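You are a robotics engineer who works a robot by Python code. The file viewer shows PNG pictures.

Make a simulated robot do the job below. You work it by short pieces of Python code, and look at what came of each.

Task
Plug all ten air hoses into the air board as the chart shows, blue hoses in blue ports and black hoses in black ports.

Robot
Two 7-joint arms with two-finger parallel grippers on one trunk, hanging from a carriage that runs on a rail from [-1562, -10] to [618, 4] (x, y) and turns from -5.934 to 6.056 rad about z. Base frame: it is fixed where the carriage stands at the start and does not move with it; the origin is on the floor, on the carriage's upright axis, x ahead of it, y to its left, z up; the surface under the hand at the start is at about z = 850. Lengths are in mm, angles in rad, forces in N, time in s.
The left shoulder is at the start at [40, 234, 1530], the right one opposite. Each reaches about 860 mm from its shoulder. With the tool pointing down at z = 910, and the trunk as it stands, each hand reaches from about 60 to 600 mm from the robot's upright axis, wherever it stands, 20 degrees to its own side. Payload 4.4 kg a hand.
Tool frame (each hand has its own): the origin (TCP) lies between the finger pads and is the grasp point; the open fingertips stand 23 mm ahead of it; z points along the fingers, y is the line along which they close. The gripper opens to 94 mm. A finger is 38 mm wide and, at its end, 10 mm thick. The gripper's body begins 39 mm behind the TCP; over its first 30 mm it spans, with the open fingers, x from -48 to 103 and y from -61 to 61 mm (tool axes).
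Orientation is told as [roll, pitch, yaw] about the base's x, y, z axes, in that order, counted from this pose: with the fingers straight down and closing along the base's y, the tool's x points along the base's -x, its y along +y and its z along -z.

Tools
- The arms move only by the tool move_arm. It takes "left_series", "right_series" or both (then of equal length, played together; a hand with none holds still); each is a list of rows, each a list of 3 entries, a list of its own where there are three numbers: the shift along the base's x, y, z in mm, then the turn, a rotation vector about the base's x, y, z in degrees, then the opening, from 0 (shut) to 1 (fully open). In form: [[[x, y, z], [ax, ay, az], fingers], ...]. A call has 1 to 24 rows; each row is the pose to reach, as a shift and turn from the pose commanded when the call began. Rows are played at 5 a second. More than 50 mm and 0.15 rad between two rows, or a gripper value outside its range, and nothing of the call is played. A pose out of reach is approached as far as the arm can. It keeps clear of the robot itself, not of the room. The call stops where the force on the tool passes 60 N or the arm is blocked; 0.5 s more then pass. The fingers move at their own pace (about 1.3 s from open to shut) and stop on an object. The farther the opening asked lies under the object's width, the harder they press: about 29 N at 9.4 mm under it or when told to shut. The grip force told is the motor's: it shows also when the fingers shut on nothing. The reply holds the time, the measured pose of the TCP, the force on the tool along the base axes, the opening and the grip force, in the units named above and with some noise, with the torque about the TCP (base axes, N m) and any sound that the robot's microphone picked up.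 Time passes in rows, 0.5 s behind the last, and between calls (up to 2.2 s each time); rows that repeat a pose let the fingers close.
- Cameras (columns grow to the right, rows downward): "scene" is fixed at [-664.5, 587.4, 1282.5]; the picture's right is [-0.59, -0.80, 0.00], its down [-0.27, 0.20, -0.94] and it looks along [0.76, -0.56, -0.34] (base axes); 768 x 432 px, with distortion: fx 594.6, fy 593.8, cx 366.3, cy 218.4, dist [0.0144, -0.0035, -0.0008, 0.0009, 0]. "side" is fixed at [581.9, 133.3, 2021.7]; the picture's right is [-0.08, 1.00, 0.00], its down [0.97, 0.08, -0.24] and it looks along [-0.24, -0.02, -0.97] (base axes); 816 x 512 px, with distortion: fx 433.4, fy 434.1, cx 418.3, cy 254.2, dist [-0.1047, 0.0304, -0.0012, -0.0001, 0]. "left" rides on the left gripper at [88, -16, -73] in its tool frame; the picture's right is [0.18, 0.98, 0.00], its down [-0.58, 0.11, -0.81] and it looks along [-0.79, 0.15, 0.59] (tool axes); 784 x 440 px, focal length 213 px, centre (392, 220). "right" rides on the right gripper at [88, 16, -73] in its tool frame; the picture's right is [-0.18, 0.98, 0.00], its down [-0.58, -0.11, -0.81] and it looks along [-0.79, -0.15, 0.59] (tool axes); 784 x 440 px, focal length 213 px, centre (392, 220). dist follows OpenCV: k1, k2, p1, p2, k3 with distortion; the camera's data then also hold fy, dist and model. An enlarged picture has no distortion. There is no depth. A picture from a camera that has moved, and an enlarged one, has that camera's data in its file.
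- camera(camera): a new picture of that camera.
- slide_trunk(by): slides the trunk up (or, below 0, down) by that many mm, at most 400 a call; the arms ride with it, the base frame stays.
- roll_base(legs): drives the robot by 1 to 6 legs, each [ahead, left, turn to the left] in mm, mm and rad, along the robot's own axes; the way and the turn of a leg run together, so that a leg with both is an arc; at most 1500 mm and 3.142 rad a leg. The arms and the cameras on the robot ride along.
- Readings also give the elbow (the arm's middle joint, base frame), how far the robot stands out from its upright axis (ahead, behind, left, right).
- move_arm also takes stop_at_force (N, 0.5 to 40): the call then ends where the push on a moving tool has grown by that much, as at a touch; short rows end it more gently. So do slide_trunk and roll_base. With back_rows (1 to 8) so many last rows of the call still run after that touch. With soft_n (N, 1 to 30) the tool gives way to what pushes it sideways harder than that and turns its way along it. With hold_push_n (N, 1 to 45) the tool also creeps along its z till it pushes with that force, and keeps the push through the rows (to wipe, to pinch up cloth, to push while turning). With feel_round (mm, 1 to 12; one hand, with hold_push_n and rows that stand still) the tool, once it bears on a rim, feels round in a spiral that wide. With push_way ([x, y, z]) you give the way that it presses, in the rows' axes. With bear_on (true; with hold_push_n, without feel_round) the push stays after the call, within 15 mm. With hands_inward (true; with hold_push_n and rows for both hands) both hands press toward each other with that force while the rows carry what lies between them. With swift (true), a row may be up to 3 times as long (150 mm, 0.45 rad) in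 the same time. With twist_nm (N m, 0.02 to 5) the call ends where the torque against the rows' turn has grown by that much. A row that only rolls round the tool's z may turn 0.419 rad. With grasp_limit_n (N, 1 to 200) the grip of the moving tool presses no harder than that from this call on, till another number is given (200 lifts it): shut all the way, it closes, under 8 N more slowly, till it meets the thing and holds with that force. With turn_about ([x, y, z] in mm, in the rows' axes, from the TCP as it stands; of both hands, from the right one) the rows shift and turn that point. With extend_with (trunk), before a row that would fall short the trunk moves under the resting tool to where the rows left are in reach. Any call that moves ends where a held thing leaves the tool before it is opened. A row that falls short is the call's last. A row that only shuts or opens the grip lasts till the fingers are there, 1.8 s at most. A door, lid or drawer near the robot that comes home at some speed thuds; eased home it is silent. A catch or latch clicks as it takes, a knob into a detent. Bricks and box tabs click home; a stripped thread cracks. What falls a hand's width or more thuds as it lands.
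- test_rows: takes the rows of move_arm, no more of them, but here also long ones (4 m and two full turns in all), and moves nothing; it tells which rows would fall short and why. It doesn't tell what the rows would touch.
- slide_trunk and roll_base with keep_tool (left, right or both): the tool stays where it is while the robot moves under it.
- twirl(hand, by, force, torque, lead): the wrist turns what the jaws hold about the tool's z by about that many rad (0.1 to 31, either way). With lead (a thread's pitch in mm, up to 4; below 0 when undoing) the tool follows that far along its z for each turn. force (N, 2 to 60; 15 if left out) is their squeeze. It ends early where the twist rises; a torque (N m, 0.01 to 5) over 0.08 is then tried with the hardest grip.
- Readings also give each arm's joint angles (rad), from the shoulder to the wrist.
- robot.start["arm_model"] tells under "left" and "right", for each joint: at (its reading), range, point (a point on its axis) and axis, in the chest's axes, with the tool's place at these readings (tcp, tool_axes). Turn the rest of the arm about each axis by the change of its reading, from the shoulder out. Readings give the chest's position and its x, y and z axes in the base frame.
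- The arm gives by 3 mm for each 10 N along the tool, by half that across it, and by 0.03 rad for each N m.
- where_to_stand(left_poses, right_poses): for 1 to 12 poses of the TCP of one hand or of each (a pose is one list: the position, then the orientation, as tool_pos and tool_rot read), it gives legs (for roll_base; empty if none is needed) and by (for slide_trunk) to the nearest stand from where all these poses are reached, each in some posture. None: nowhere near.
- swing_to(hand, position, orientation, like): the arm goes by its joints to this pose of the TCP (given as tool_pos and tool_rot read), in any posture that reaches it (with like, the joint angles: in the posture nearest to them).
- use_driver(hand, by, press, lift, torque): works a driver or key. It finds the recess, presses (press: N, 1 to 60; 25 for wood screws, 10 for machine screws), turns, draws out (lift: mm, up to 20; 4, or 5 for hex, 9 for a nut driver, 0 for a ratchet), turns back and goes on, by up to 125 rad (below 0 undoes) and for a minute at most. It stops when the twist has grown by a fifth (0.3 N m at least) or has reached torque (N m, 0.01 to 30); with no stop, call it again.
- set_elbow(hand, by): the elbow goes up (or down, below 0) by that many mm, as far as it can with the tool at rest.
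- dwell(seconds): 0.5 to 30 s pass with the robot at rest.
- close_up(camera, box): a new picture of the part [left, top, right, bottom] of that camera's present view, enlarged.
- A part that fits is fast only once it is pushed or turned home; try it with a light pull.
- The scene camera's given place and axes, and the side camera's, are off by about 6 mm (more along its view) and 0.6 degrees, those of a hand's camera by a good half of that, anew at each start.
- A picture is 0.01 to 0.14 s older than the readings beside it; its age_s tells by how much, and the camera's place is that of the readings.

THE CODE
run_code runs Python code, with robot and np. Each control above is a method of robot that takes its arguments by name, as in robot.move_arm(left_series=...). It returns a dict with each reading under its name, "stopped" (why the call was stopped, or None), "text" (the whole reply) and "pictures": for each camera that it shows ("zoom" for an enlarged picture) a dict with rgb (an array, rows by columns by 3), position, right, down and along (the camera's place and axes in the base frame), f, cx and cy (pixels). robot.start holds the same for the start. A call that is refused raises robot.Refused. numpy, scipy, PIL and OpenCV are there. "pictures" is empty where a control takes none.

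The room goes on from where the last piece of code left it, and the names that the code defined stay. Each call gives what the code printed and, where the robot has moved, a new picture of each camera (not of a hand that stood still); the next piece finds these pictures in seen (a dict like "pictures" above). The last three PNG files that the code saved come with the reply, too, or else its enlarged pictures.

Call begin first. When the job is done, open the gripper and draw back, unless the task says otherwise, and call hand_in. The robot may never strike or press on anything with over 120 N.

Request:
begin()

```text
The code runs in /workdir/runs/start0.
time: 0.0
left_tool_pos: [445.3, 312.2, 1133.4]
left_tool_rot: [-0.001, -0.001, 0.001]
left_ft_force: [0.0, 0.4, -0.2]
left_wrist_torque: [0.0, 0.02, 0.01]
left_opening: 93.9
left_finger_force: 0.0
left_joint angles: [0.396, 0.787, -0.634, 1.843, 0.862, -1.672, 0.639]
left_elbow: [169.3, 487.8, 1283.7]
right_tool_pos: [543.2, -145.2, 1111.9]
right_tool_rot: [0.0, -0.001, 0.0]
right_ft_force: [-0.1, 0.7, 0.4]
right_wrist_torque: [0.01, 0.02, -0.05]
right_opening: 94.1
right_finger_force: 0.1
right_joint angles: [0.806, 0.435, -1.086, 1.428, 0.885, -1.56, 0.824]
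right_elbow: [303.1, -365.9, 1299.3]
trunk travel left (down, up): [-667.0, 103.0]
robot x, y, heading: [-1.0, -1.3, 0.003]
stands out: [597.0, 94.0, 571.0, 450.0]
chest position: [-0.9, 0.4, 1530.4]
chest axes: [[1.0, 0.0, 0.0], [0.0, 1.0, 0.0], [0.0, 0.0, 1.0]]
at 0 s; pictures: scene, right, left, side
```

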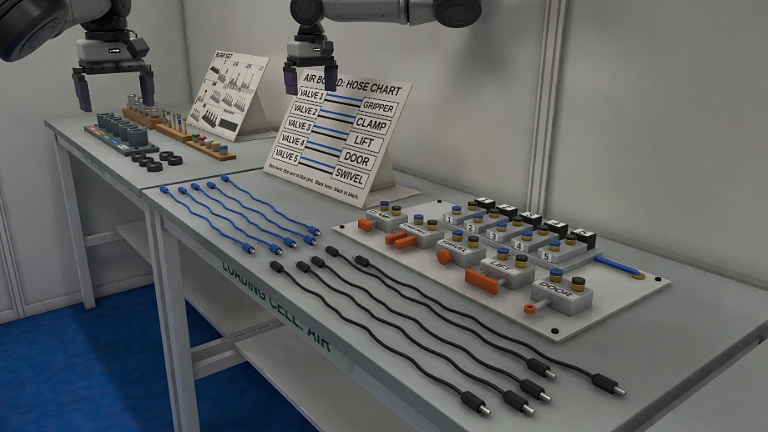

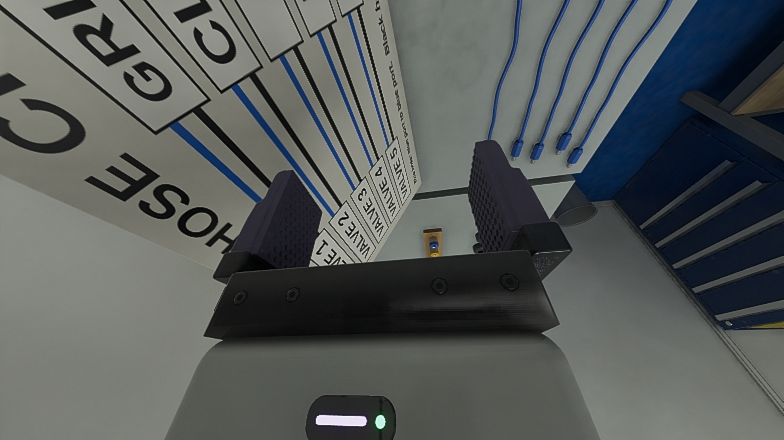

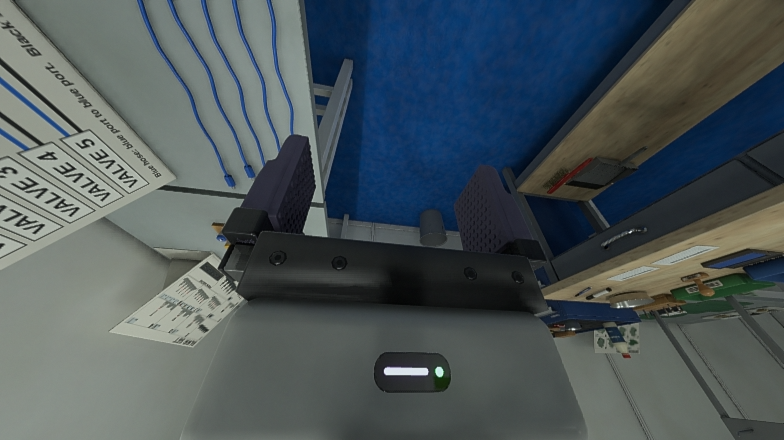

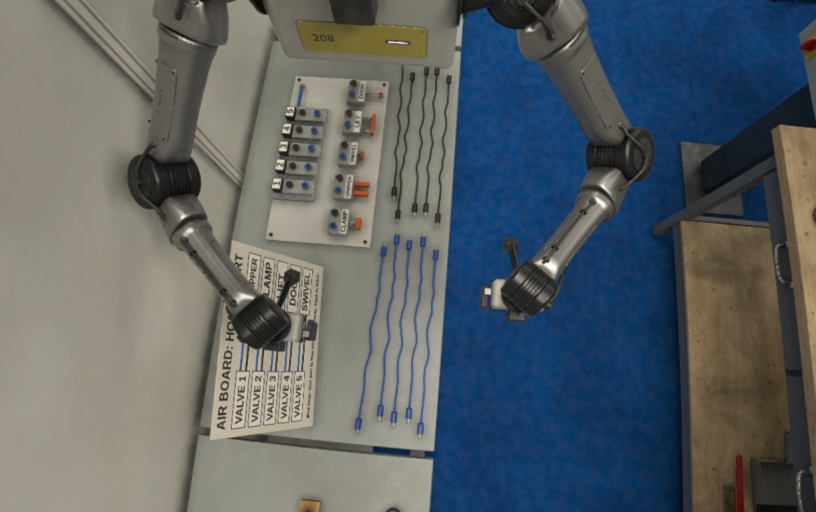

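```python
from PIL import Image
import json
print(robot.start.keys())
print({k:v for k,v in robot.start.items() if k not in ('pictures','text')})
for c,p in robot.start['pictures'].items():
    print(c,{k:(v if k!='rgb' else v.shape) for k,v in p.items()})
r=robot.close_up(camera='scene',box=[250,60,430,215]); Image.fromarray(r['pictures']['zoom']['rgb']).save('a.png')
r=robot.close_up(camera='scene',box=[330,180,680,350]); Image.fromarray(r['pictures']['zoom']['rgb']).save('b.png')
r=robot.close_up(camera='side',box=[250,55,470,255]); Image.fromarray(r['pictures']['zoom']['rgb']).save('c.png')
print({k:(v if k!='rgb' else v.shape) for k,v in r['pictures']['zoom'].items()})
```

```text
dict_keys(['stopped', 'text', 'time', 'left_tool_pos', 'left_tool_rot', 'left_ft_force', 'left_wrist_torque', 'left_opening', 'left_finger_force', 'left_joint angles', 'left_elbow', 'right_tool_pos', 'right_tool_rot', 'right_ft_force', 'right_wrist_torque', 'right_opening', 'right_finger_force', 'right_joint angles', 'right_elbow', 'trunk travel left (down, up)', 'robot x, y, heading', 'stands out', 'chest position', 'chest axes', 'pictures', 'arm_model'])
{'stopped': None, 'time': 0.0, 'left_tool_pos': [445.3, 312.2, 1133.4], 'left_tool_rot': [-0.001, -0.001, 0.001], 'left_ft_force': [0.0, 0.4, -0.2], 'left_wrist_torque': [0.0, 0.02, 0.01], 'left_opening': 93.9, 'left_finger_force': 0.0, 'left_joint angles': [0.396, 0.787, -0.634, 1.843, 0.862, -1.672, 0.639], 'left_elbow': [169.3, 487.8, 1283.7], 'right_tool_pos': [543.2, -145.2, 1111.9], 'right_tool_rot': [0.0, -0.001, 0.0], 'right_ft_force': [-0.1, 0.7, 0.4], 'right_wrist_torque': [0.01, 0.02, -0.05], 'right_opening': 94.1, 'right_finger_force': 0.1, 'right_joint angles': [0.806, 0.435, -1.086, 1.428, 0.885, -1.56, 0.824], 'right_elbow':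 [303.1, -365.9, 1299.3], 'trunk travel left (down, up)': [-667.0, 103.0], 'robot x, y, heading': [-1.0, -1.3, 0.003], 'stands out': [597.0, 94.0, 571.0, 450.0], 'chest position': [-0.9, 0.4, 1530.4], 'chest axes': [[1.0, 0.0, 0.0], [0.0, 1.0, 0.0], [0.0, 0.0, 1.0]], 'arm_model': {'left': {'at': [0.39532, 0.78679, -0.63303, 1.84237, 0.86132, -1.67272, 0.63827], 'range': [[-1.15192, 2.96706], [-0.40143, 2.56563], [-2.56563, 2.56563], [0.03491, 2.51327], [-2.86234, 2.86234], [-2.00713, 2.00713], [-3.00197, 3.00197]], 'point': [[40.0, 161.4, 0.0], [40.0, 234.4, 0.0], [70.6, 313.9, -73.2], [170.2, 486.5, -246.4], [269.2, 442.6, -256.1], [446.1, 311.5, -233.6], [446.1, 311.5, -288.6]], 'axis': [[0.0, -1.0, 0.0], [0.9228, 0.0, 0.3852], [-0.272, -0.7081, 0.6516], [-0.326, -0.5693, -0.7547], [-0.7993, 0.5923, -0.1015], [-0.5954, -0.8034, 0.0002], [0.0003, 0.0, 1.0]], 'slides': [False, False, False, False, False, False, False], 'tcp': [446.1, 311.5, -395.6], 'tool_axes': [[-1.0, -0.0005, 0.0003], [-0.0005, 1.0, 0.0], [-0.0003, 0.0, -1.0]]}, 'right': {'at': [0.80599, 0.43511, -1.08472, 1.42768, 0.88541, -1.55945, 0.8231], 'range': [[-1.15192, 2.96706], [-0.40143, 2.56563], [-2.56563, 2.56563], [0.03491, 2.51327], [-2.86234, 2.86234], [-2.00713, 2.00713], [-3.00197, 3.00197]], 'point': [[40.0, -161.4, 0.0], [40.0, -234.3, 0.0], [113.5, -281.7, -70.5], [303.6, -367.2, -232.6], [392.0, -307.4, -253.6], [542.4, -145.1, -256.1], [542.4, -145.1, -311.1]], 'axis': [[0.0, -1.0, 0.0], [-0.6923, 0.0, -0.7216], [0.6543, -0.4216, -0.6278], [0.47, -0.4236, 0.7743], [0.6797, 0.7334, -0.0114], [0.7335, -0.6797, 0.0004], [0.0003, -0.0003, -1.0]], 'slides': [False, False, False, False, False, False, False], 'tcp': [542.5, -145.1, -418.1], 'tool_axes': [[-1.0, -0.0004, -0.0003], [-0.0004, 1.0, -0.0003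], [0.0003, -0.0003, -1.0]]}}}
scene {'position': array([-664.5,  587.4, 1282.5]), 'right': array([-0.5948, -0.8038,  0.    ]), 'down': array([-0.2697,  0.1995, -0.9421]), 'along': array([ 0.7573, -0.5604, -0.3355]), 'f': 594.6, 'cx': 366.3, 'cy': 218.4, 'fy': 593.8, 'dist': array([ 0.0144, -0.0035, -0.0008,  0.0009,  0.    ]), 'model': 'radial', 'age_s': 0.124, 'rgb': (432, 768, 3)}
right {'position': array([ 454.8, -129.8, 1183.5]), 'right': array([1.848e-01, 9.828e-01, 4.000e-04]), 'down': array([ 0.5811, -0.1095,  0.8064]), 'along': array([ 0.7926, -0.1488, -0.5913]), 'f': 213.1, 'cx': 392.0, 'cy': 220.0, 'age_s': 0.137, 'rgb': (440, 784, 3)}
left {'position': array([ 358.2,  295.4, 1206.1]), 'right': array([-1.851e-01,  9.827e-01, -4.000e-04]), 'down': array([0.5817, 0.11  , 0.8059]), 'along': array([ 0.792,  0.149, -0.592]), 'f': 213.1, 'cx': 392.0, 'cy': 220.0, 'age_s': 0.117, 'rgb': (440, 784, 3)}
side {'position': array([ 581.9,  133.3, 2021.7]), 'right': array([-0.0813,  0.9967,  0.    ]), 'down': array([ 0.9665,  0.0788, -0.2443]), 'along': array([-0.2435, -0.0199, -0.9697]), 'f': 433.4, 'cx': 418.3, 'cy': 254.2, 'fy': 434.1, 'dist': array([-1.047e-01,  3.040e-02, -1.200e-03, -1.000e-04,  0.000e+00]), 'model': 'radial', 'age_s': 0.131, 'rgb': (512, 816, 3)}
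{'position': array([ 581.9,  133.3, 2021.7]), 'right': array([-0.0813,  0.9967,  0.    ]), 'down': array([ 0.9665,  0.0788, -0.2443]), 'along': array([-0.2435, -0.0199, -0.9697]), 'f': 1068.9, 'cx': 557.7, 'cy': 507.7, 'age_s': 0.131, 'rgb': (510, 816, 3)}
at 0 s; pictures: a.png, b.png, c.png
```

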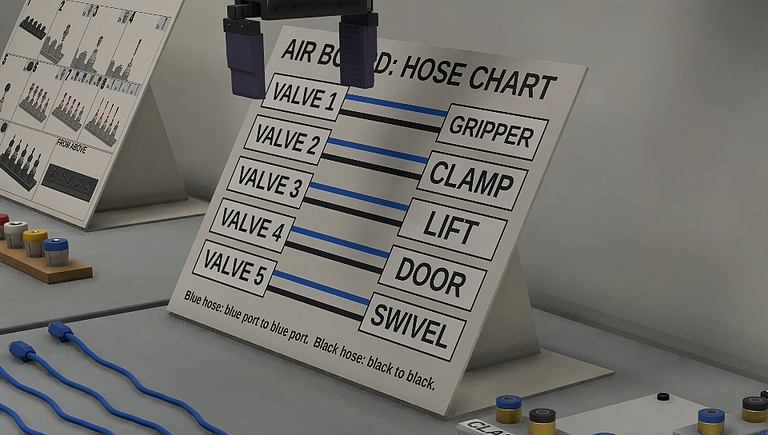

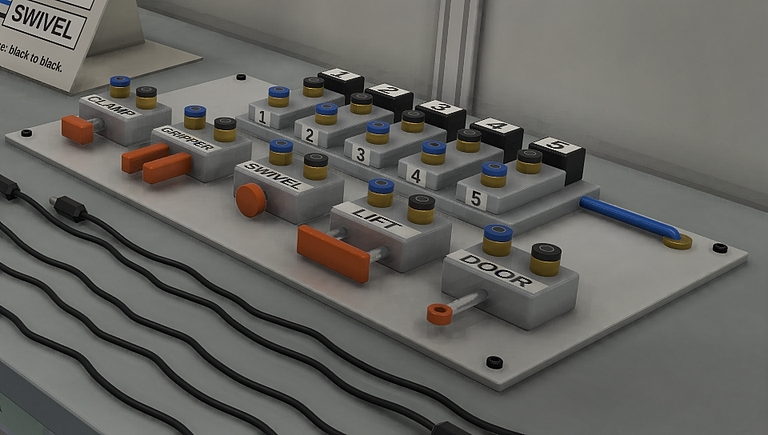

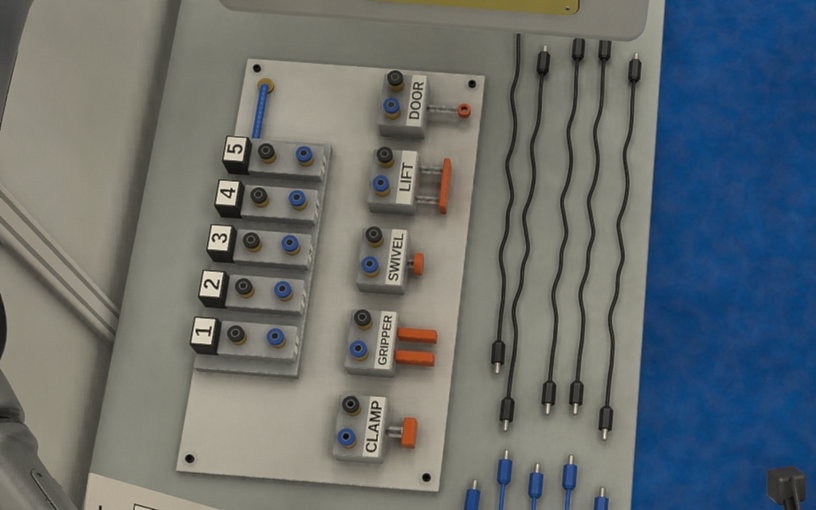

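```python
import cv2
from scipy.spatial.transform import Rotation as Rot
np.set_printoptions(precision=2,suppress=True,linewidth=150)
def ray(p,u,v):
    if 'dist' in p and p['dist'] is not None:
        K=np.array([[p['f'],0,p['cx']],[0,p.get('fy',p['f']),p['cy']],[0,0,1.]])
        x,y=cv2.undistortPoints(np.array([[[u,v]]],float),K,np.array(p['dist'],float))[0,0]
    else:
        x,y=(u-p['cx'])/p['f'],(v-p['cy'])/p['f']
    d=np.array(p['along'])+x*np.array(p['right'])+y*np.array(p['down'])
    return np.array(p['position'],float),d/np.linalg.norm(d)
def onz(p,u,v,z):
    o,d=ray(p,u,v); return o+d*(z-o[2])/d[2]
def proj(p,X):
    X=np.array(X,float)-p['position']
    c=np.array([X@p['right'],X@p['down'],X@p['along']])
    x,y=c[0]/c[2],c[1]/c[2]
    if 'dist' in p and p['dist'] is not None:
        k1,k2,p1,p2,k3=p['dist']; r2=x*x+y*y; k=1+k1*r2+k2*r2*r2
        x,y=x*k+2*p1*x*y+p2*(r2+2*x*x),y*k+p1*(r2+2*y*y)+2*p2*x*y
    return np.array([p['cx']+p['f']*x,p['cy']+p.get('fy',p['f'])*y])
def tri(obs):
    A=np.zeros((3,3));b=np.zeros(3)
    rs=[ray(*o) for o in obs]
    for o,d in rs:
        M=np.eye(3)-np.outer(d,d);A+=M;b+=M@o
    X=np.linalg.solve(A,b)
    return X,[float(np.linalg.norm(np.cross(X-o,d))) for o,d in rs]
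Z={}
def zoom(cam,box,name=None,save=True):
    p=robot.close_up(camera=cam,box=[int(b) for b in box])['pictures']['zoom']
    if name:
        Z[name]=p
        if save: Image.fromarray(p['rgb']).save(name+'.png')
    return p
zoom('scene',[330,180,680,350],'b',False); zoom('side',[250,55,470,255],'c',False)
sb=dict(cb=(120,79),ck=(146,90),gb=(195,110),gk=(225,122),sb=(281,144),sk=(315,158),lb=(380,184),lk=(421,201),db=(497,231),dk=(546,250),
 b1=(278,90),k1=(313,81),b2=(326,107),k2=(361,97),b3=(378,126),k3=(413,115),b4=(433,146),k4=(468,133),b5=(494,167),k5=(529,154))
sc=dict(cb=(346,437),ck=(350,404),gb=(358,349),gk=(362,317),sb=(369,265),sk=(373,234),lb=(380,184),lk=(384,154),db=(391,106),dk=(395,78),
 b1=(275,337),k1=(235,333),b2=(283,289),k2=(243,286),b3=(290,243),k3=(251,240),b4=(297,199),k4=(259,195),b5=(304,154),k5=(266,151))
P0={}
for k in sb:
    X,e=tri([(Z['b'],*sb[k]),(Z['c'],*sc[k])]);P0[k]=X;print(k,X,np.round(e,1))
for n,(a,b) in dict(c1=((5,134),(438,491)),c2=((499,386),(485,76)),c3=((747,253),(248,59))).items():
    print(n,tri([(Z['b'],*a),(Z['c'],*b)]))
zoom('scene',[450,345,640,430],'d');zoom('scene',[230,220,380,285],'e');zoom('side',[350,190,470,270],'f')
```

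```text
cb [ 240.76 -127.6   906.66] [0.8 0.8]
ck [ 202.59 -127.91  906.28] [0.4 0.4]
gb [ 136.62 -128.04  905.52] [1. 1.]
gk [  98.13 -128.15  905.76] [0.8 0.8]
sb [  33.15 -128.83  905.41] [1.4 1.4]
sk [  -5.38 -128.5   905.81] [0.8 0.8]
lb [ -70.68 -128.88  905.27] [1.4 1.4]
lk [-109.88 -128.68  905.3 ] [1. 1.]
db [-175.02 -128.6   905.27] [1.6 1.6]
dk [-213.56 -128.54  905.53] [1.9 1.9]
b1 [ 130.48 -222.1   906.74] [0.8 0.8]
k1 [ 129.83 -266.96  906.96] [0.2 0.2]
b2 [  71.66 -221.68  906.99] [1. 1.]
k2 [  72.02 -267.07  907.04] [0.6 0.6]
b3 [  13.56 -222.3   906.28] [1.2 1.2]
k3 [  13.82 -267.14  906.57] [0.9 0.9]
b4 [ -43.39 -222.58  905.74] [1.5 1.5]
k4 [ -43.71 -266.44  907.41] [1.1 1.1]
b5 [-102.   -222.42  906.53] [1.5 1.5]
k5 [-101.77 -267.05  906.95] [1.2 1.2]
c1 (array([282.09, -26.65, 862.45]), [0.7108021175107508, 0.7108021175107814])
c2 (array([-257.55,  -27.49,  860.33]), [1.9136873454031822, 1.9136873454032348])
c3 (array([-254.45, -323.77,  863.86]), [0.9459671422302882, 0.9459671422303981])
at 0 s; pictures: d.png, e.png, f.png
```

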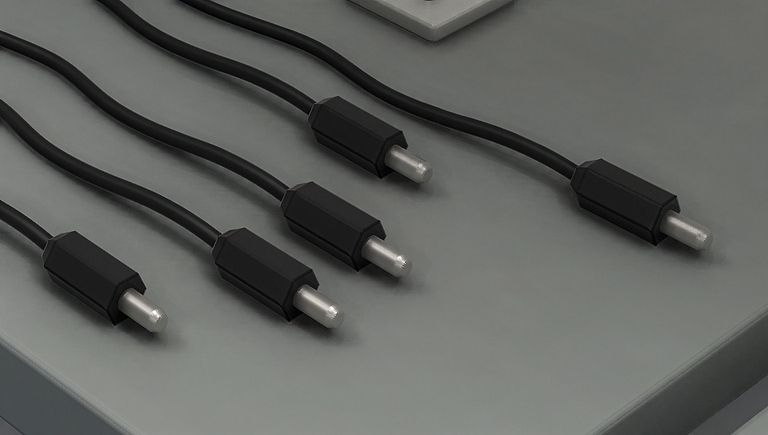

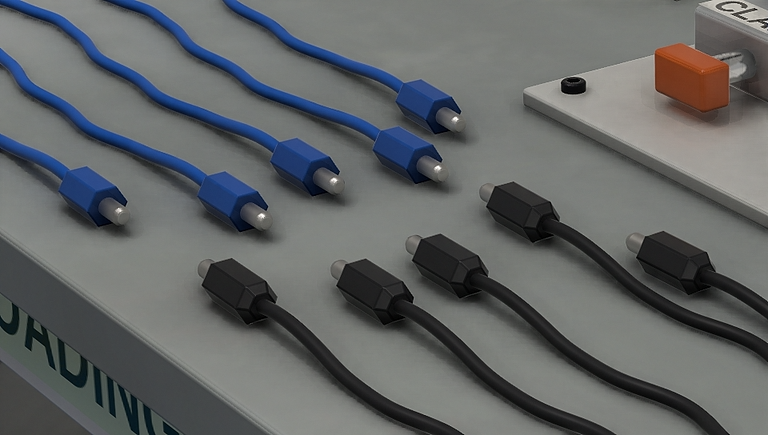

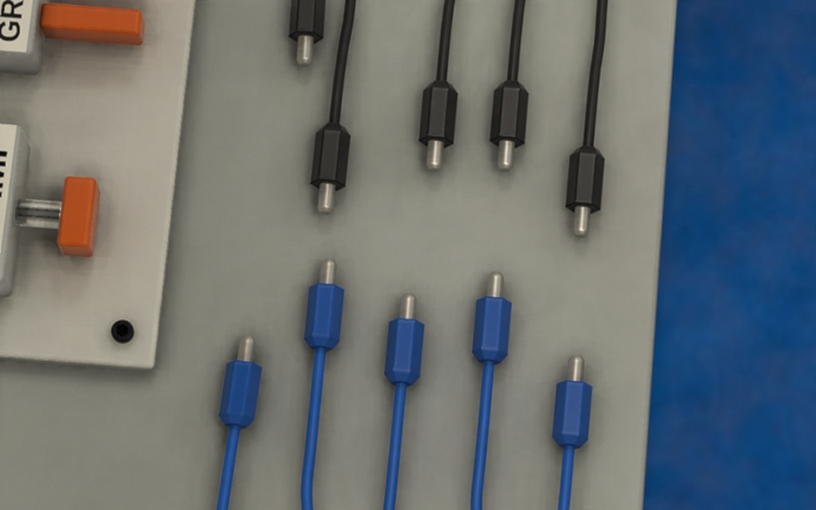

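```python
S=robot.start['pictures']
for uv in [(245,180),(200,435),(270,60),(462,60),(435,450),(322,267),(312,425),(211,438),(232,241)]:
    print(uv,onz(S['side'],*uv,853))
for uv in [(143,190),(768,295),(420,178),(263,171),(362,208),(420,193),(640,410),(768,322),(536,210)]:
    print('scene',uv,onz(S['scene'],*uv,853))
zoom('scene',[40,0,200,120],'d');zoom('scene',[260,0,500,120],'e');zoom('side',[440,220,600,330],'f')
```

```text
(245, 180) [ 104.79 -421.06  853.  ]
(200, 435) [ 821.45 -420.77  853.  ]
(270, 60) [-318.72 -423.11  853.  ]
(462, 60) [-361.81  196.96  853.  ]
(435, 450) [797.16 193.51 853.  ]
(322, 267) [ 346.68 -154.03  853.  ]
(312, 425) [ 763.96 -127.47  853.  ]
(211, 438) [ 825.39 -389.78  853.  ]
(232, 241) [ 293.29 -424.21  853.  ]
scene (143, 190) [803.5  190.79 853.  ]
scene (768, 295) [-359.84 -422.72  853.  ]
scene (420, 178) [ 477.84 -435.58  853.  ]
scene (263, 171) [ 790.76 -133.01  853.  ]
scene (362, 208) [ 367.27 -164.    853.  ]
scene (420, 193) [ 375.9  -345.85  853.  ]
scene (640, 410) [-396.59    5.83  853.  ]
scene (768, 322) [-396.26 -328.83  853.  ]
scene (536, 210) [ 124.06 -468.39  853.  ]
at 0 s; pictures: d.png, e.png, f.png
```

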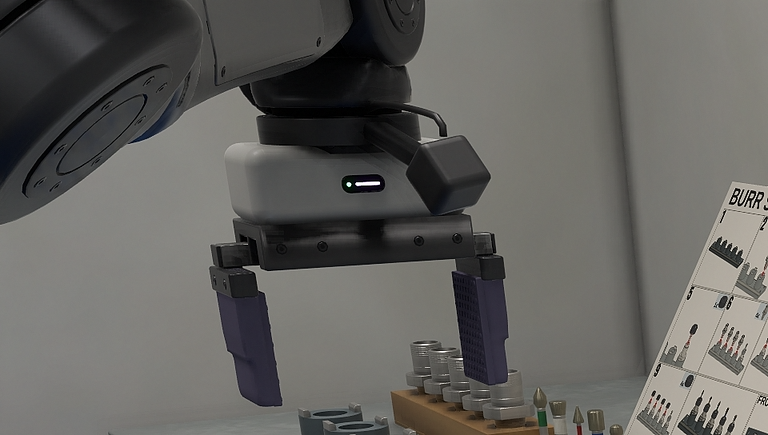

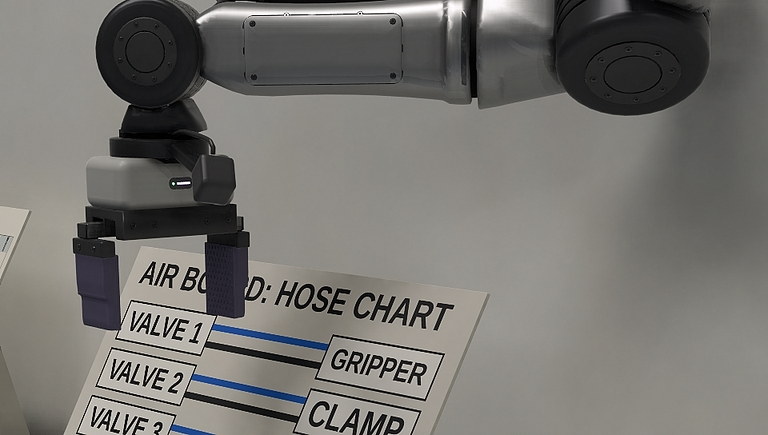

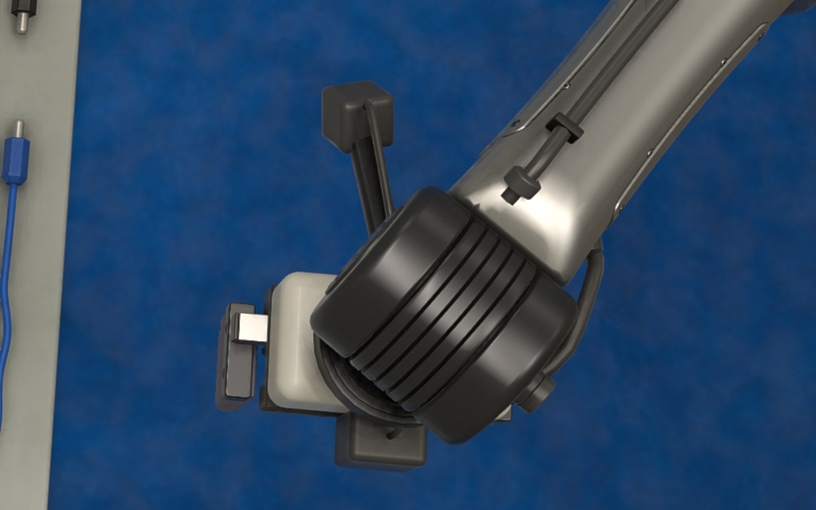

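```python
import time
AM=robot.start['arm_model']
R0=np.diag([-1.,1,-1])
def rot2R(rpy): return Rot.from_euler('xyz',rpy).as_matrix()@R0
def R2rot(R): return Rot.from_matrix(R@R0.T).as_euler('xyz')
def rodr(a,t):
    K=np.array([[0,-a[2],a[1]],[a[2],0,-a[0]],[-a[1],a[0],0]]);return np.eye(3)+np.sin(t)*K+(1-np.cos(t))*K@K
ARM={}
for h in AM:
    m=AM[h];ax=np.array(m['axis'],float);ax/=np.linalg.norm(ax,axis=1)[:,None]
    ARM[h]=dict(at=np.array(m['at']),rg=np.array(m['range']),pt=np.array(m['point']),ax=ax,tcp=np.array(m['tcp']),R=np.array(m['tool_axes']).T)
def fk(h,q):
    m=ARM[h];R=np.eye(3);t=np.zeros(3);P=[];A=[]
    for i in range(7):
        P.append(R@m['pt'][i]+t);A.append(R@m['ax'][i])
        Ri=rodr(m['ax'][i],q[i]-m['at'][i]);t=t+R@(m['pt'][i]-Ri@m['pt'][i]);R=R@Ri
    return R@m['tcp']+t,R@m['R'],np.array(P),np.array(A)
for h in ARM:
    p,R,P,A=fk(h,np.zeros(7));print(h,p,R,P,A,sep='\n')
zoom('scene',[440,0,640,230],'d');zoom('side',[0,0,330,300],'e');zoom('side',[330,200,490,460],'f')
```

```text
left
[  40.18  234.32 -861.96]
[[-1. -0.  0.]
 [-0.  1. -0.]
 [-0. -0. -1.]]
[[  40.    161.4     0.  ]
 [  40.    234.4     0.  ]
 [  40.05  234.36 -112.32]
 [  71.33  234.37 -374.48]
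 [  40.1   234.33 -478.63]
 [  40.13  234.32 -699.96]
 [  40.15  234.33 -754.96]]
[[ 0. -1.  0.]
 [ 1.  0.  0.]
 [-0. -0.  1.]
 [ 0. -1.  0.]
 [-0.  0.  1.]
 [ 0. -1.  0.]
 [-0.  0.  1.]]
right
[  40.15 -234.35 -862.  ]
[[-1. -0.  0.]
 [-0.  1. -0.]
 [-0. -0. -1.]]
[[  40.   -161.4     0.  ]
 [  40.   -234.3     0.  ]
 [  40.03 -234.35 -112.34]
 [  71.31 -234.43 -374.53]
 [  40.04 -234.4  -478.71]
 [  40.07 -234.4  -700.  ]
 [  40.08 -234.38 -755.  ]]
[[ 0. -1.  0.]
 [-1.  0. -0.]
 [ 0. -0. -1.]
 [ 0. -1.  0.]
 [ 0. -0. -1.]
 [ 0. -1. -0.]
 [ 0. -0. -1.]]
at 0 s; pictures: d.png, e.png, f.png
```

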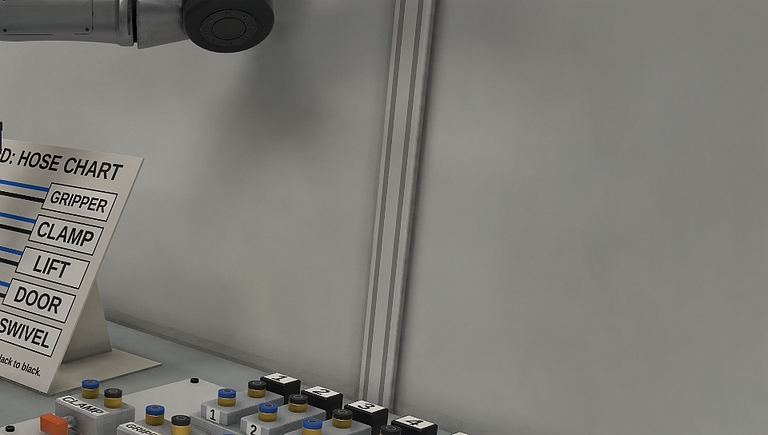

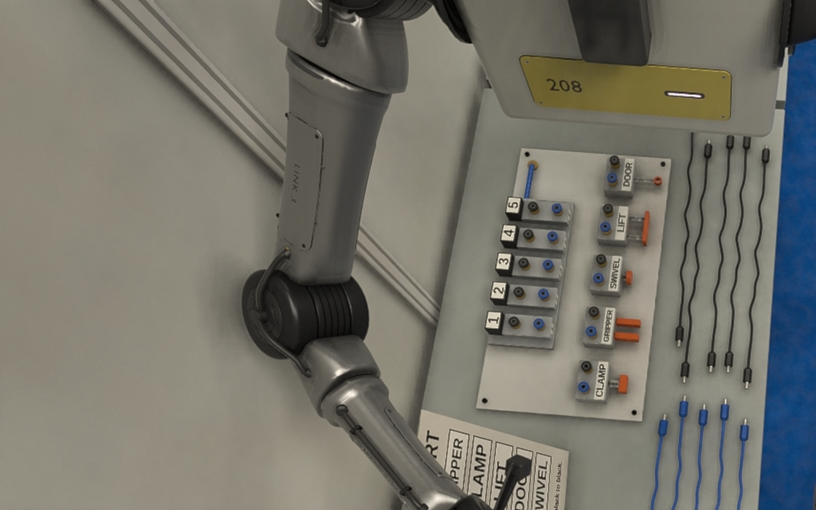

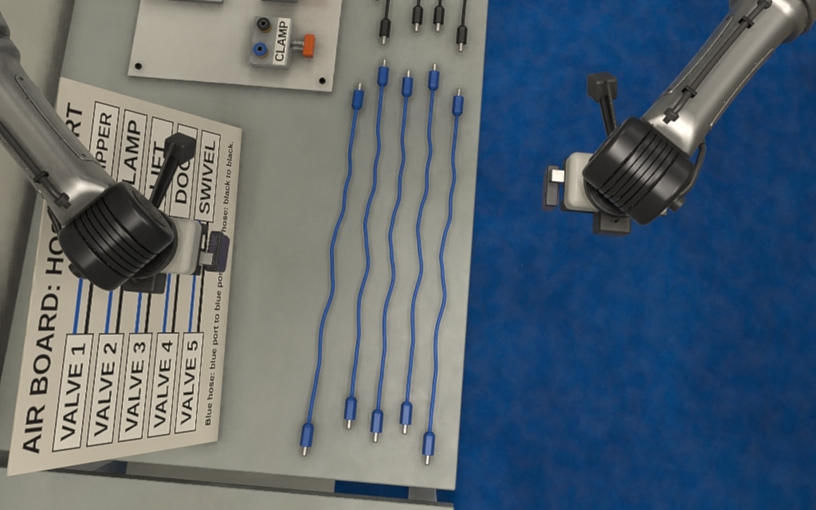

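```python
def isect2(a,b):
    o1,d1=a;o2,d2=b
    t=np.linalg.solve(np.array([d1[:2],-d2[:2]]).T,(o2-o1)[:2]);return (o1+t[0]*d1)[:2]
print(isect2(ray(Z['d'],378,380),ray(Z['e'],430,305)),isect2(ray(Z['d'],412,10),ray(Z['e'],105,10)))
print('chart top right',tri([(Z['d'],144,158),(Z['f'],61,78)]))
print('chart bot right',tri([(Z['d'],48,392),(Z['f'],241,128)]))
for a,b in [((359,84),(304,455)),((384,61),(349,428)),((408,71),(376,442)),((434,65),(405,433)),((459,89),(427,464))]:
    A,B=onz(Z['f'],*a,860),onz(Z['f'],*b,860);print(A,B,np.linalg.norm(A-B))
for a,b in [((497,373),None),((506,430),(545,45)),((548,414),None),((576,414),None),((604,440),(636,52))]:
    print(onz(Z['c'],*a,860),None if b is None else onz(Z['c'],*b,860))
for uv in [(625,393),(555,376),(549,399),(532,412),(490,412)]: print(onz(S['scene'],*uv,860))
```

```text
[  99.32 -433.9 ] [ 116.78 -451.79]
chart top right (array([ 358.  , -296.9 , 1120.27]), [0.7573949886679248, 0.7573949886682877])
chart bot right (array([ 346.99, -148.94,  862.97]), [0.3074165670037263, 0.3074165670037133])
[267.78  12.43 860.  ] [772.89  -8.62 860.  ] 505.5478224935211
[230.11  45.33 860.  ] [735.24  46.42 860.  ] 505.135424395312
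[242.42  81.6  860.  ] [749.48  83.39 860.  ] 507.06035433161117
[230.25 118.63 860.  ] [735.4  120.24 860.  ] 505.15073414312883
[263.48 157.57 860.  ] [770.73 152.04 860.  ] 507.27599131480713
[135.64  26.36 860.  ] None
[203.81  43.19 860.  ] [-306.78   44.75  860.  ]
[180.71  89.38 860.  ] None
[178.1  121.36 860.  ] None
[206.65 155.56 860.  ] [-305.93  159.49  860.  ]
[-373.93    0.19  860.  ]
[-305.11   37.19  860.  ]
[-329.14   80.17  860.  ]
[-332.63  114.38  860.  ]
[-305.23  151.7   860.  ]
at 0 s; pictures: none, as the robot has not moved
```

```python
def show(r,keys=None):
    for k,v in r.items():
        if k in('pictures','text','arm_model'): continue
        if keys and not any(s in k for s in keys): continue
        print(k,v)
r=robot.camera(camera='right');print(r.keys());print(r['text'])
for i in range(4):
    r=robot.dwell(seconds=0.5);print(r['time'],r['right_tool_pos'],r['right_tool_rot'],r['robot x, y, heading'],r['chest position'],r['right_joint angles'])
r=robot.slide_trunk(by=100);print(r['text'])
r=robot.roll_base(legs=[[0,0,0.7]]);print(r['text'])
```

```text
dict_keys(['stopped', 'text', 'taken', 'pictures'])
taken
0.5 [543.1, -145.3, 1111.8] [0.0, -0.001, 0.0] [-1.0, -1.3, 0.003] [-0.9, 0.4, 1530.4] [0.806, 0.435, -1.086, 1.428, 0.885, -1.559, 0.824]
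1.0 [543.1, -145.3, 1111.9] [0.0, -0.001, 0.0] [-1.0, -1.3, 0.003] [-0.9, 0.4, 1530.4] [0.806, 0.435, -1.086, 1.428, 0.885, -1.559, 0.824]
1.5 [543.2, -145.2, 1111.9] [0.0, -0.001, 0.0] [-1.0, -1.3, 0.003] [-0.9, 0.4, 1530.4] [0.806, 0.435, -1.086, 1.428, 0.885, -1.559, 0.824]
2.0 [543.1, -145.2, 1111.9] [0.0, -0.001, 0.0] [-1.0, -1.3, 0.003] [-0.9, 0.4, 1530.4] [0.806, 0.435, -1.086, 1.428, 0.885, -1.559, 0.824]
time: 3.8
left_tool_pos: [445.7, 313.4, 1232.7]
left_tool_rot: [-0.001, 0.001, 0.001]
left_ft_force: [0.3, -0.2, 0.1]
left_wrist_torque: [-0.04, -0.04, -0.01]
left_opening: 93.9
left_finger_force: 0.1
left_joint angles: [0.394, 0.785, -0.634, 1.841, 0.86, -1.672, 0.637]
left_elbow: [167.6, 486.2, 1382.5]
right_tool_pos: [544.0, -145.3, 1211.1]
right_tool_rot: [0.0, -0.001, 0.0]
right_ft_force: [-0.3, -0.2, 0.6]
right_wrist_torque: [0.0, -0.03, 0.04]
right_opening: 94.1
right_finger_force: 0.1
right_joint angles: [0.805, 0.435, -1.084, 1.426, 0.885, -1.559, 0.822]
right_elbow: [303.8, -364.7, 1398.3]
trunk travel left (down, up): [-767.0, 3.0]
robot x, y, heading: [-1.0, -1.3, 0.003]
stands out: [597.0, 94.0, 571.0, 450.0]
chest position: [-0.9, -0.6, 1629.8]
chest axes: [[1.0, 0.0, -0.0001], [0.0, 1.0, 0.0], [0.0001, 0.0, 1.0]]
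time: 6.2
left_tool_pos: [141.8, 524.7, 1234.5]
left_tool_rot: [0.0, -0.002, 0.698]
left_ft_force: [-0.4, -1.1, -0.4]
left_wrist_torque: [0.01, 0.02, -0.03]
left_opening: 93.9
left_finger_force: 0.1
left_joint angles: [0.394, 0.787, -0.632, 1.841, 0.86, -1.672, 0.637]
left_elbow: [-182.6, 481.1, 1384.1]
right_tool_pos: [509.5, 238.5, 1211.5]
right_tool_rot: [-0.003, 0.0, 0.698]
right_ft_force: [0.4, 0.8, -0.1]
right_wrist_torque: [-0.01, 0.01, -0.01]
right_opening: 94.1
right_finger_force: 0.1
right_joint angles: [0.806, 0.435, -1.084, 1.426, 0.885, -1.56, 0.822]
right_elbow: [468.0, -85.1, 1397.6]
trunk travel left (down, up): [-767.0, 3.0]
robot x, y, heading: [-2.1, -2.4, 0.696]
stands out: [597.0, 94.0, 571.0, 450.0]
chest position: [-0.7, -0.6, 1629.9]
chest axes: [[0.7659, 0.643, 0.0], [-0.643, 0.7659, 0.0], [0.0, 0.0, 1.0]]
at 6 s; pictures: scene, right, left, side
```

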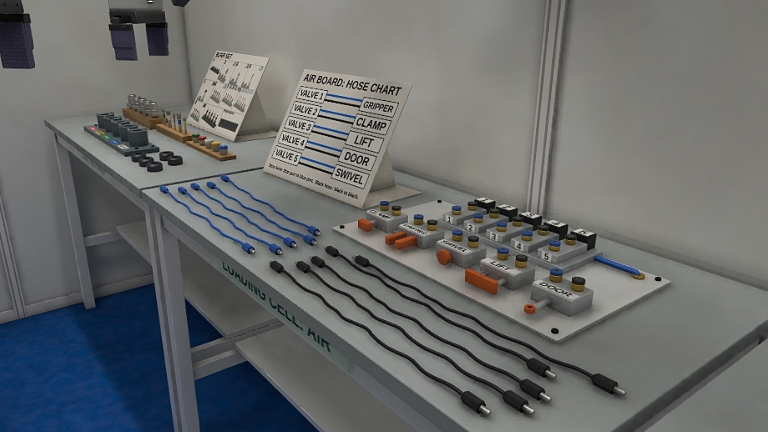

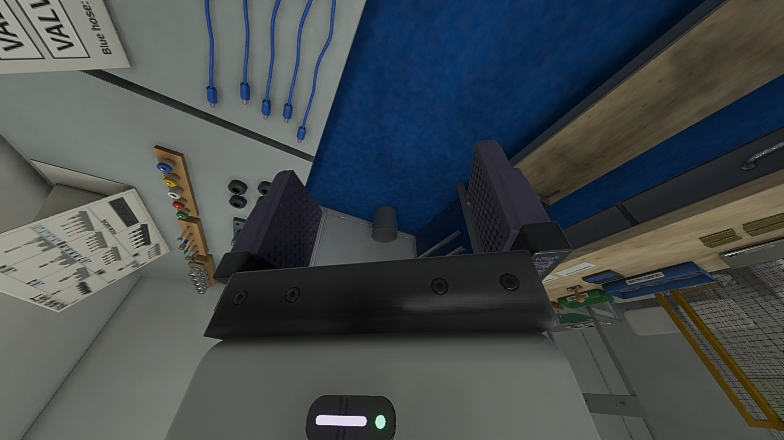

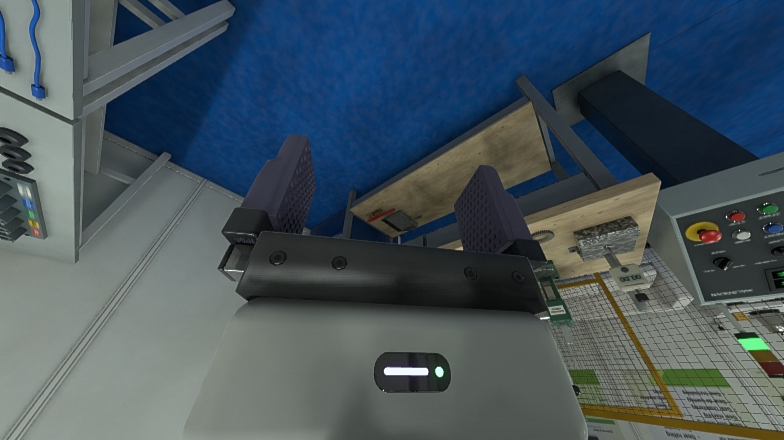

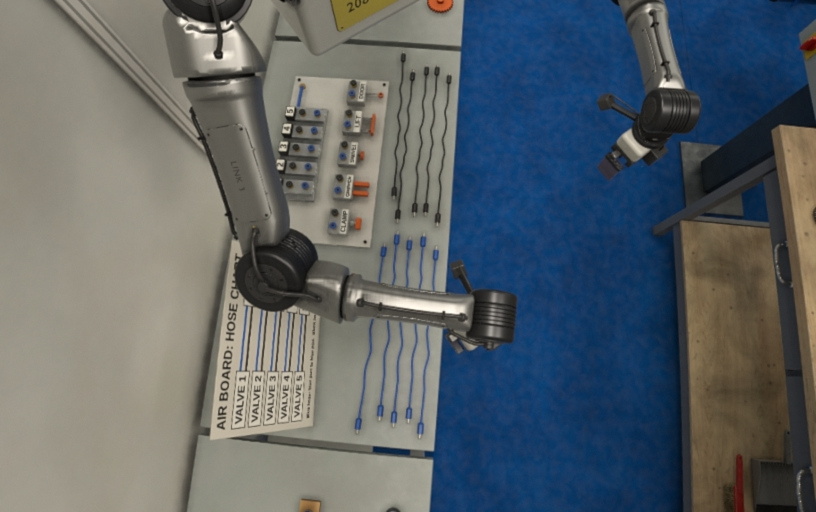

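```python
last=r
def upd(r):
    global last
    last=r;return r
def pose(h): return np.array(last[h+'_tool_pos'],float),rot2R(last[h+'_tool_rot'])
def chest(): return np.array(last['chest position'],float),np.array(last['chest axes'],float).T
def Rz(a): return rodr(np.array([0,0,1.]),a)
OPEN={'left':1.0,'right':1.0}
def brief(r=None):
    r=r or last
    print('t',r['time'],'stop:',r['stopped'],'base',r['robot x, y, heading'],'chest z',r['chest position'][2],'out',r['stands out'])
    for h in('left','right'):
        print(' ',h,r[h+'_tool_pos'],r[h+'_tool_rot'],'F',r[h+'_ft_force'],'op',r[h+'_opening'],r[h+'_finger_force'],'el',r[h+'_elbow'],'q',r[h+'_joint angles'])
    known=('time','left_','right_','trunk travel','robot x','stands out','chest')
    ex=[l for l in r['text'].split('\n') if not l.startswith(known)]
    if ex: print('  >>',ex)
def interp(p0,Ra,p1,Rb,n):
    rv=Rot.from_matrix(Rb@Ra.T).as_rotvec()
    return [(p0+(p1-p0)*s,Rot.from_rotvec(rv*s).as_matrix()@Ra) for s in np.arange(1,n+1)/n]
def nsteps(p0,Ra,p1,Rb,ds,da):
    return max(1,int(np.ceil(max(np.linalg.norm(p1-p0)/ds,np.linalg.norm(Rot.from_matrix(Rb@Ra.T).as_rotvec())/da))))
def torows(h,path,op=None,ref=None):
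    p0,Ra=ref or pose(h);op=OPEN[h] if op is None else op
    return [[(p-p0).tolist(),np.degrees(Rot.from_matrix(R@Ra.T).as_rotvec()).tolist(),float(op)] for p,R in path]
def play(paths,**kw):
    n=max(len(v) for v in paths.values())
    paths={h:v+[v[-1]]*(n-len(v)) for h,v in paths.items()}
    for i in range(0,n,24):
        r=upd(robot.move_arm(**{h+'_series':torows(h,v[i:i+24]) for h,v in paths.items()},**kw))
        if r['stopped']: print('STOPPED',r['stopped']);break
    return r
def go(ds=30,da=0.11,kw={},**tg):
    n=max(nsteps(*pose(h),np.array(t[0],float),t[1],ds,da) for h,t in tg.items())
    return play({h:interp(*pose(h),np.array(t[0],float),t[1],n) for h,t in tg.items()},**kw)
upd(robot.roll_base(legs=[[0,0,0.7]]));brief()
c,C=chest()
go(left=(c*[1,1,0]+C@[200,220,0]+[0,0,1020],C@R0),right=(c*[1,1,0]+C@[200,-220,0]+[0,0,1020],C@R0));brief()
```

```text
t 8.6 stop: None base [-4.6, -1.0, 1.389] chest z 1629.9 out [597.0, 94.0, 571.0, 450.0]
  left [-228.8, 494.2, 1233.9] [-0.001, 0.0, 1.394] F [0.7, -0.1, 0.0] op 93.9 0.1 el [-450.8, 255.7, 1383.7] q [0.394, 0.787, -0.632, 1.841, 0.86, -1.672, 0.637]
  right [237.8, 509.7, 1210.4] [-0.003, -0.001, 1.396] F [-1.2, 0.5, 0.5] op 94.1 0.1 el [415.9, 234.5, 1396.2] q [0.806, 0.435, -1.084, 1.426, 0.885, -1.56, 0.822]
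t 11.8 stop: None base [-4.6, -1.0, 1.389] chest z 1631.1 out [275.0, 94.0, 529.0, 554.0]
  left [-180.8, 235.6, 1020.4] [0.001, 0.0, 1.394] F [0.2, 0.2, 0.1] op 93.9 0.1 el [-438.6, 88.5, 1320.5] q [-0.164, 0.663, -0.859, 1.84, 0.293, -1.225, 0.902]
  right [249.4, 156.9, 1020.9] [-0.001, -0.002, 1.396] F [-0.1, 0.1, 0.0] op 94.1 0.0 el [482.0, -0.2, 1346.4] q [0.117, 0.782, -1.271, 1.841, 0.358, -1.134, 1.19]
  >> ["left joints allow a turn about the tool's z of: [5.061, -2.967]", "right joints allow a turn about the tool's z of: [3.142, -5.061]"]
at 12 s; pictures: scene, right, left, side
```

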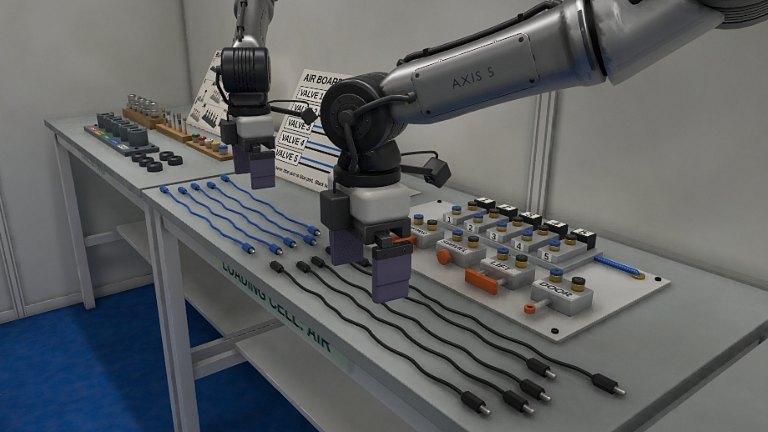

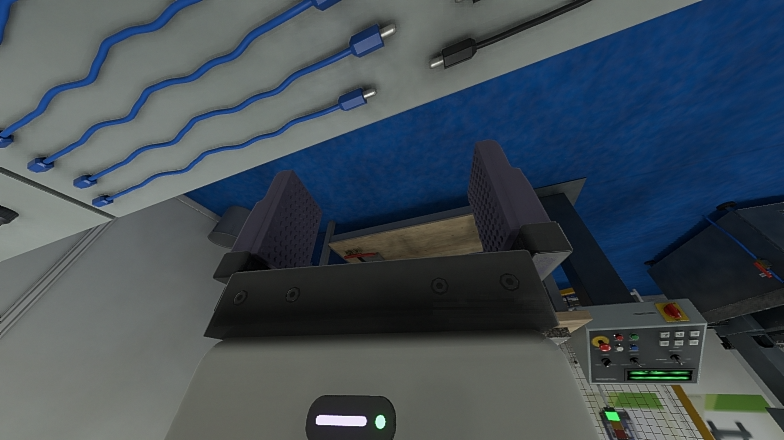

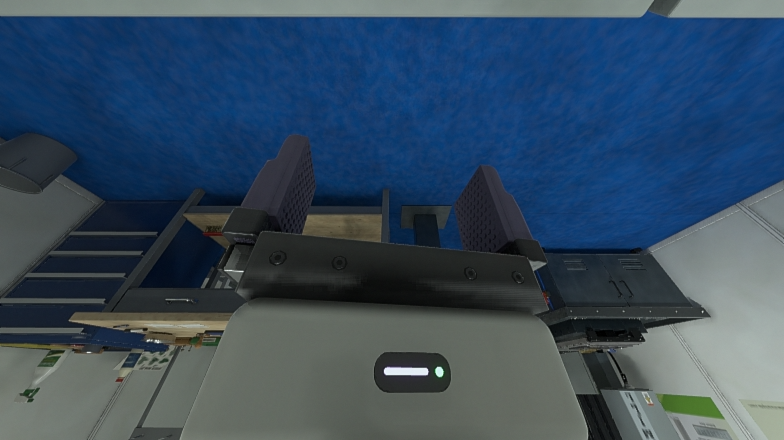

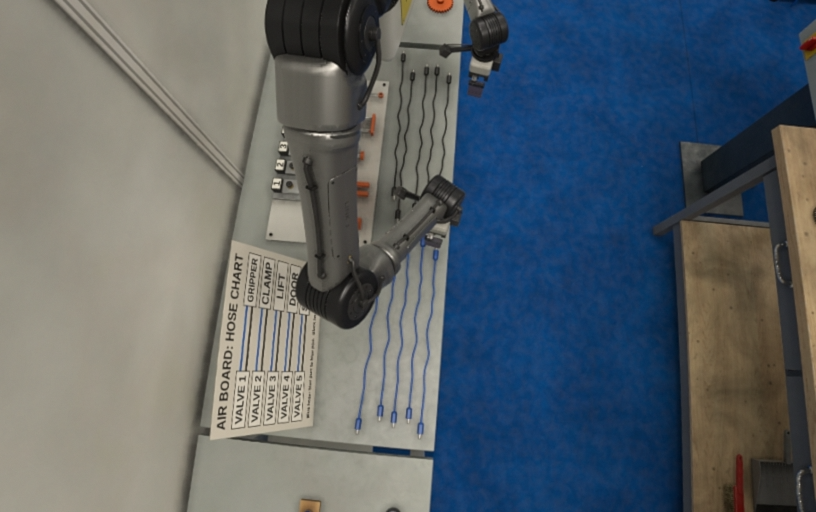

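```python
upd(robot.set_elbow(hand='right',by=-150));brief()
upd(robot.set_elbow(hand='left',by=-150));brief()
```

```text
t 13.7 stop: None base [-4.6, -1.0, 1.389] chest z 1630.8 out [275.0, 162.0, 529.0, 406.0]
  left [-180.6, 235.3, 1021.4] [-0.001, 0.0, 1.394] F [1.2, 0.1, -0.1] op 93.9 0.0 el [-438.6, 88.5, 1320.5] q [-0.164, 0.663, -0.857, 1.841, 0.295, -1.227, 0.902]
  right [251.2, 155.2, 1021.0] [-0.001, -0.001, 1.396] F [0.4, 0.5, -0.9] op 94.1 0.1 el [311.9, -147.4, 1291.3] q [-0.443, 0.298, -0.325, 1.843, 0.119, -1.328, 0.393]
  >> ['right hand out of reach, approached as far as the arm can: row 1']
t 15.2 stop: None base [-4.6, -1.0, 1.389] chest z 1630.7 out [275.0, 172.0, 353.0, 407.0]
  left [-179.7, 234.6, 1020.7] [-0.004, 0.003, 1.394] F [0.0, -0.2, 0.3] op 93.9 0.0 el [-305.6, -48.4, 1284.5] q [-0.473, 0.169, -0.197, 1.841, 0.063, -1.346, 0.239]
  right [251.2, 155.3, 1021.2] [-0.003, -0.001, 1.396] F [0.1, -1.0, 0.3] op 94.1 0.0 el [311.9, -147.4, 1291.3] q [-0.442, 0.298, -0.326, 1.843, 0.117, -1.328, 0.396]
  >> ['left hand out of reach, approached as far as the arm can: row 1']
at 15 s; pictures: scene, side
```

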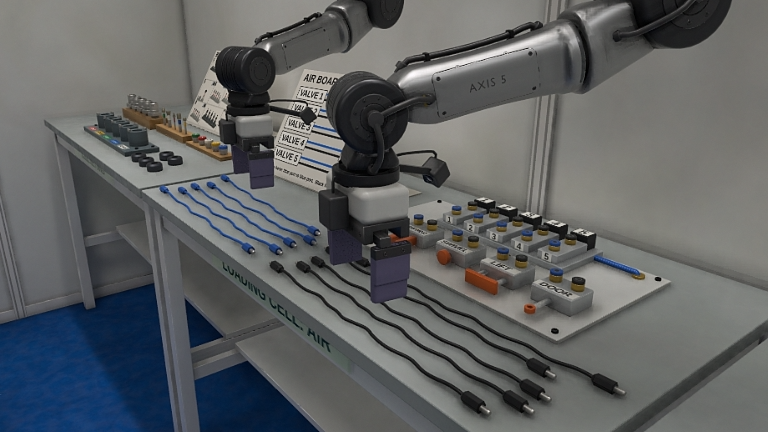

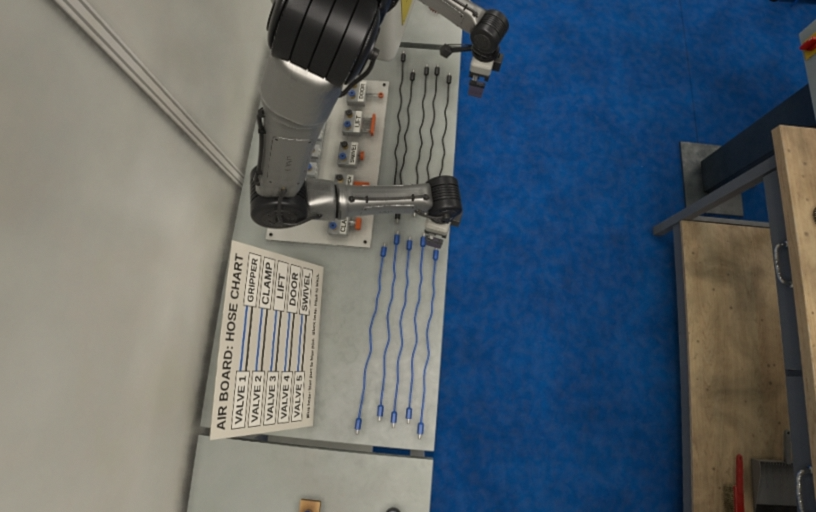

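```python
hd=last['robot x, y, heading'][2]
upd(robot.roll_base(legs=[[0,0,1.4]]));brief()
if not last['stopped']:
    upd(robot.roll_base(legs=[[0,0,1.5*np.pi-hd-1.4]]));brief()
```

```text
t 19.0 stop: None base [-0.5, -2.9, 2.839] chest z 1630.6 out [275.0, 171.0, 355.0, 406.0]
  left [-257.2, -148.9, 1020.0] [0.001, 0.0, 2.838] F [0.5, -0.6, 0.2] op 93.9 0.0 el [9.6, -308.8, 1286.3] q [-0.471, 0.171, -0.201, 1.841, 0.059, -1.344, 0.244]
  right [-124.3, 267.9, 1020.7] [-0.001, 0.0, 2.838] F [-0.8, -0.2, -0.3] op 94.1 0.0 el [182.4, 291.1, 1291.1] q [-0.442, 0.298, -0.326, 1.843, 0.117, -1.33, 0.396]
t 24.0 stop: None base [-3.8, -1.3, -1.451] chest z 1630.6 out [275.0, 171.0, 354.0, 406.0]
  left [242.0, -171.4, 1020.8] [0.0, 0.0, -1.444] F [-1.1, 0.1, -0.2] op 93.9 0.2 el [277.0, 136.2, 1285.7] q [-0.471, 0.171, -0.201, 1.841, 0.059, -1.344, 0.244]
  right [-192.9, -224.7, 1020.2] [0.001, -0.002, -1.445] F [0.3, 0.6, 0.7] op 94.1 0.1 el [-343.8, 44.2, 1290.3] q [-0.442, 0.298, -0.326, 1.843, 0.117, -1.33, 0.396]
at 24 s; pictures: scene, right, left, side
```

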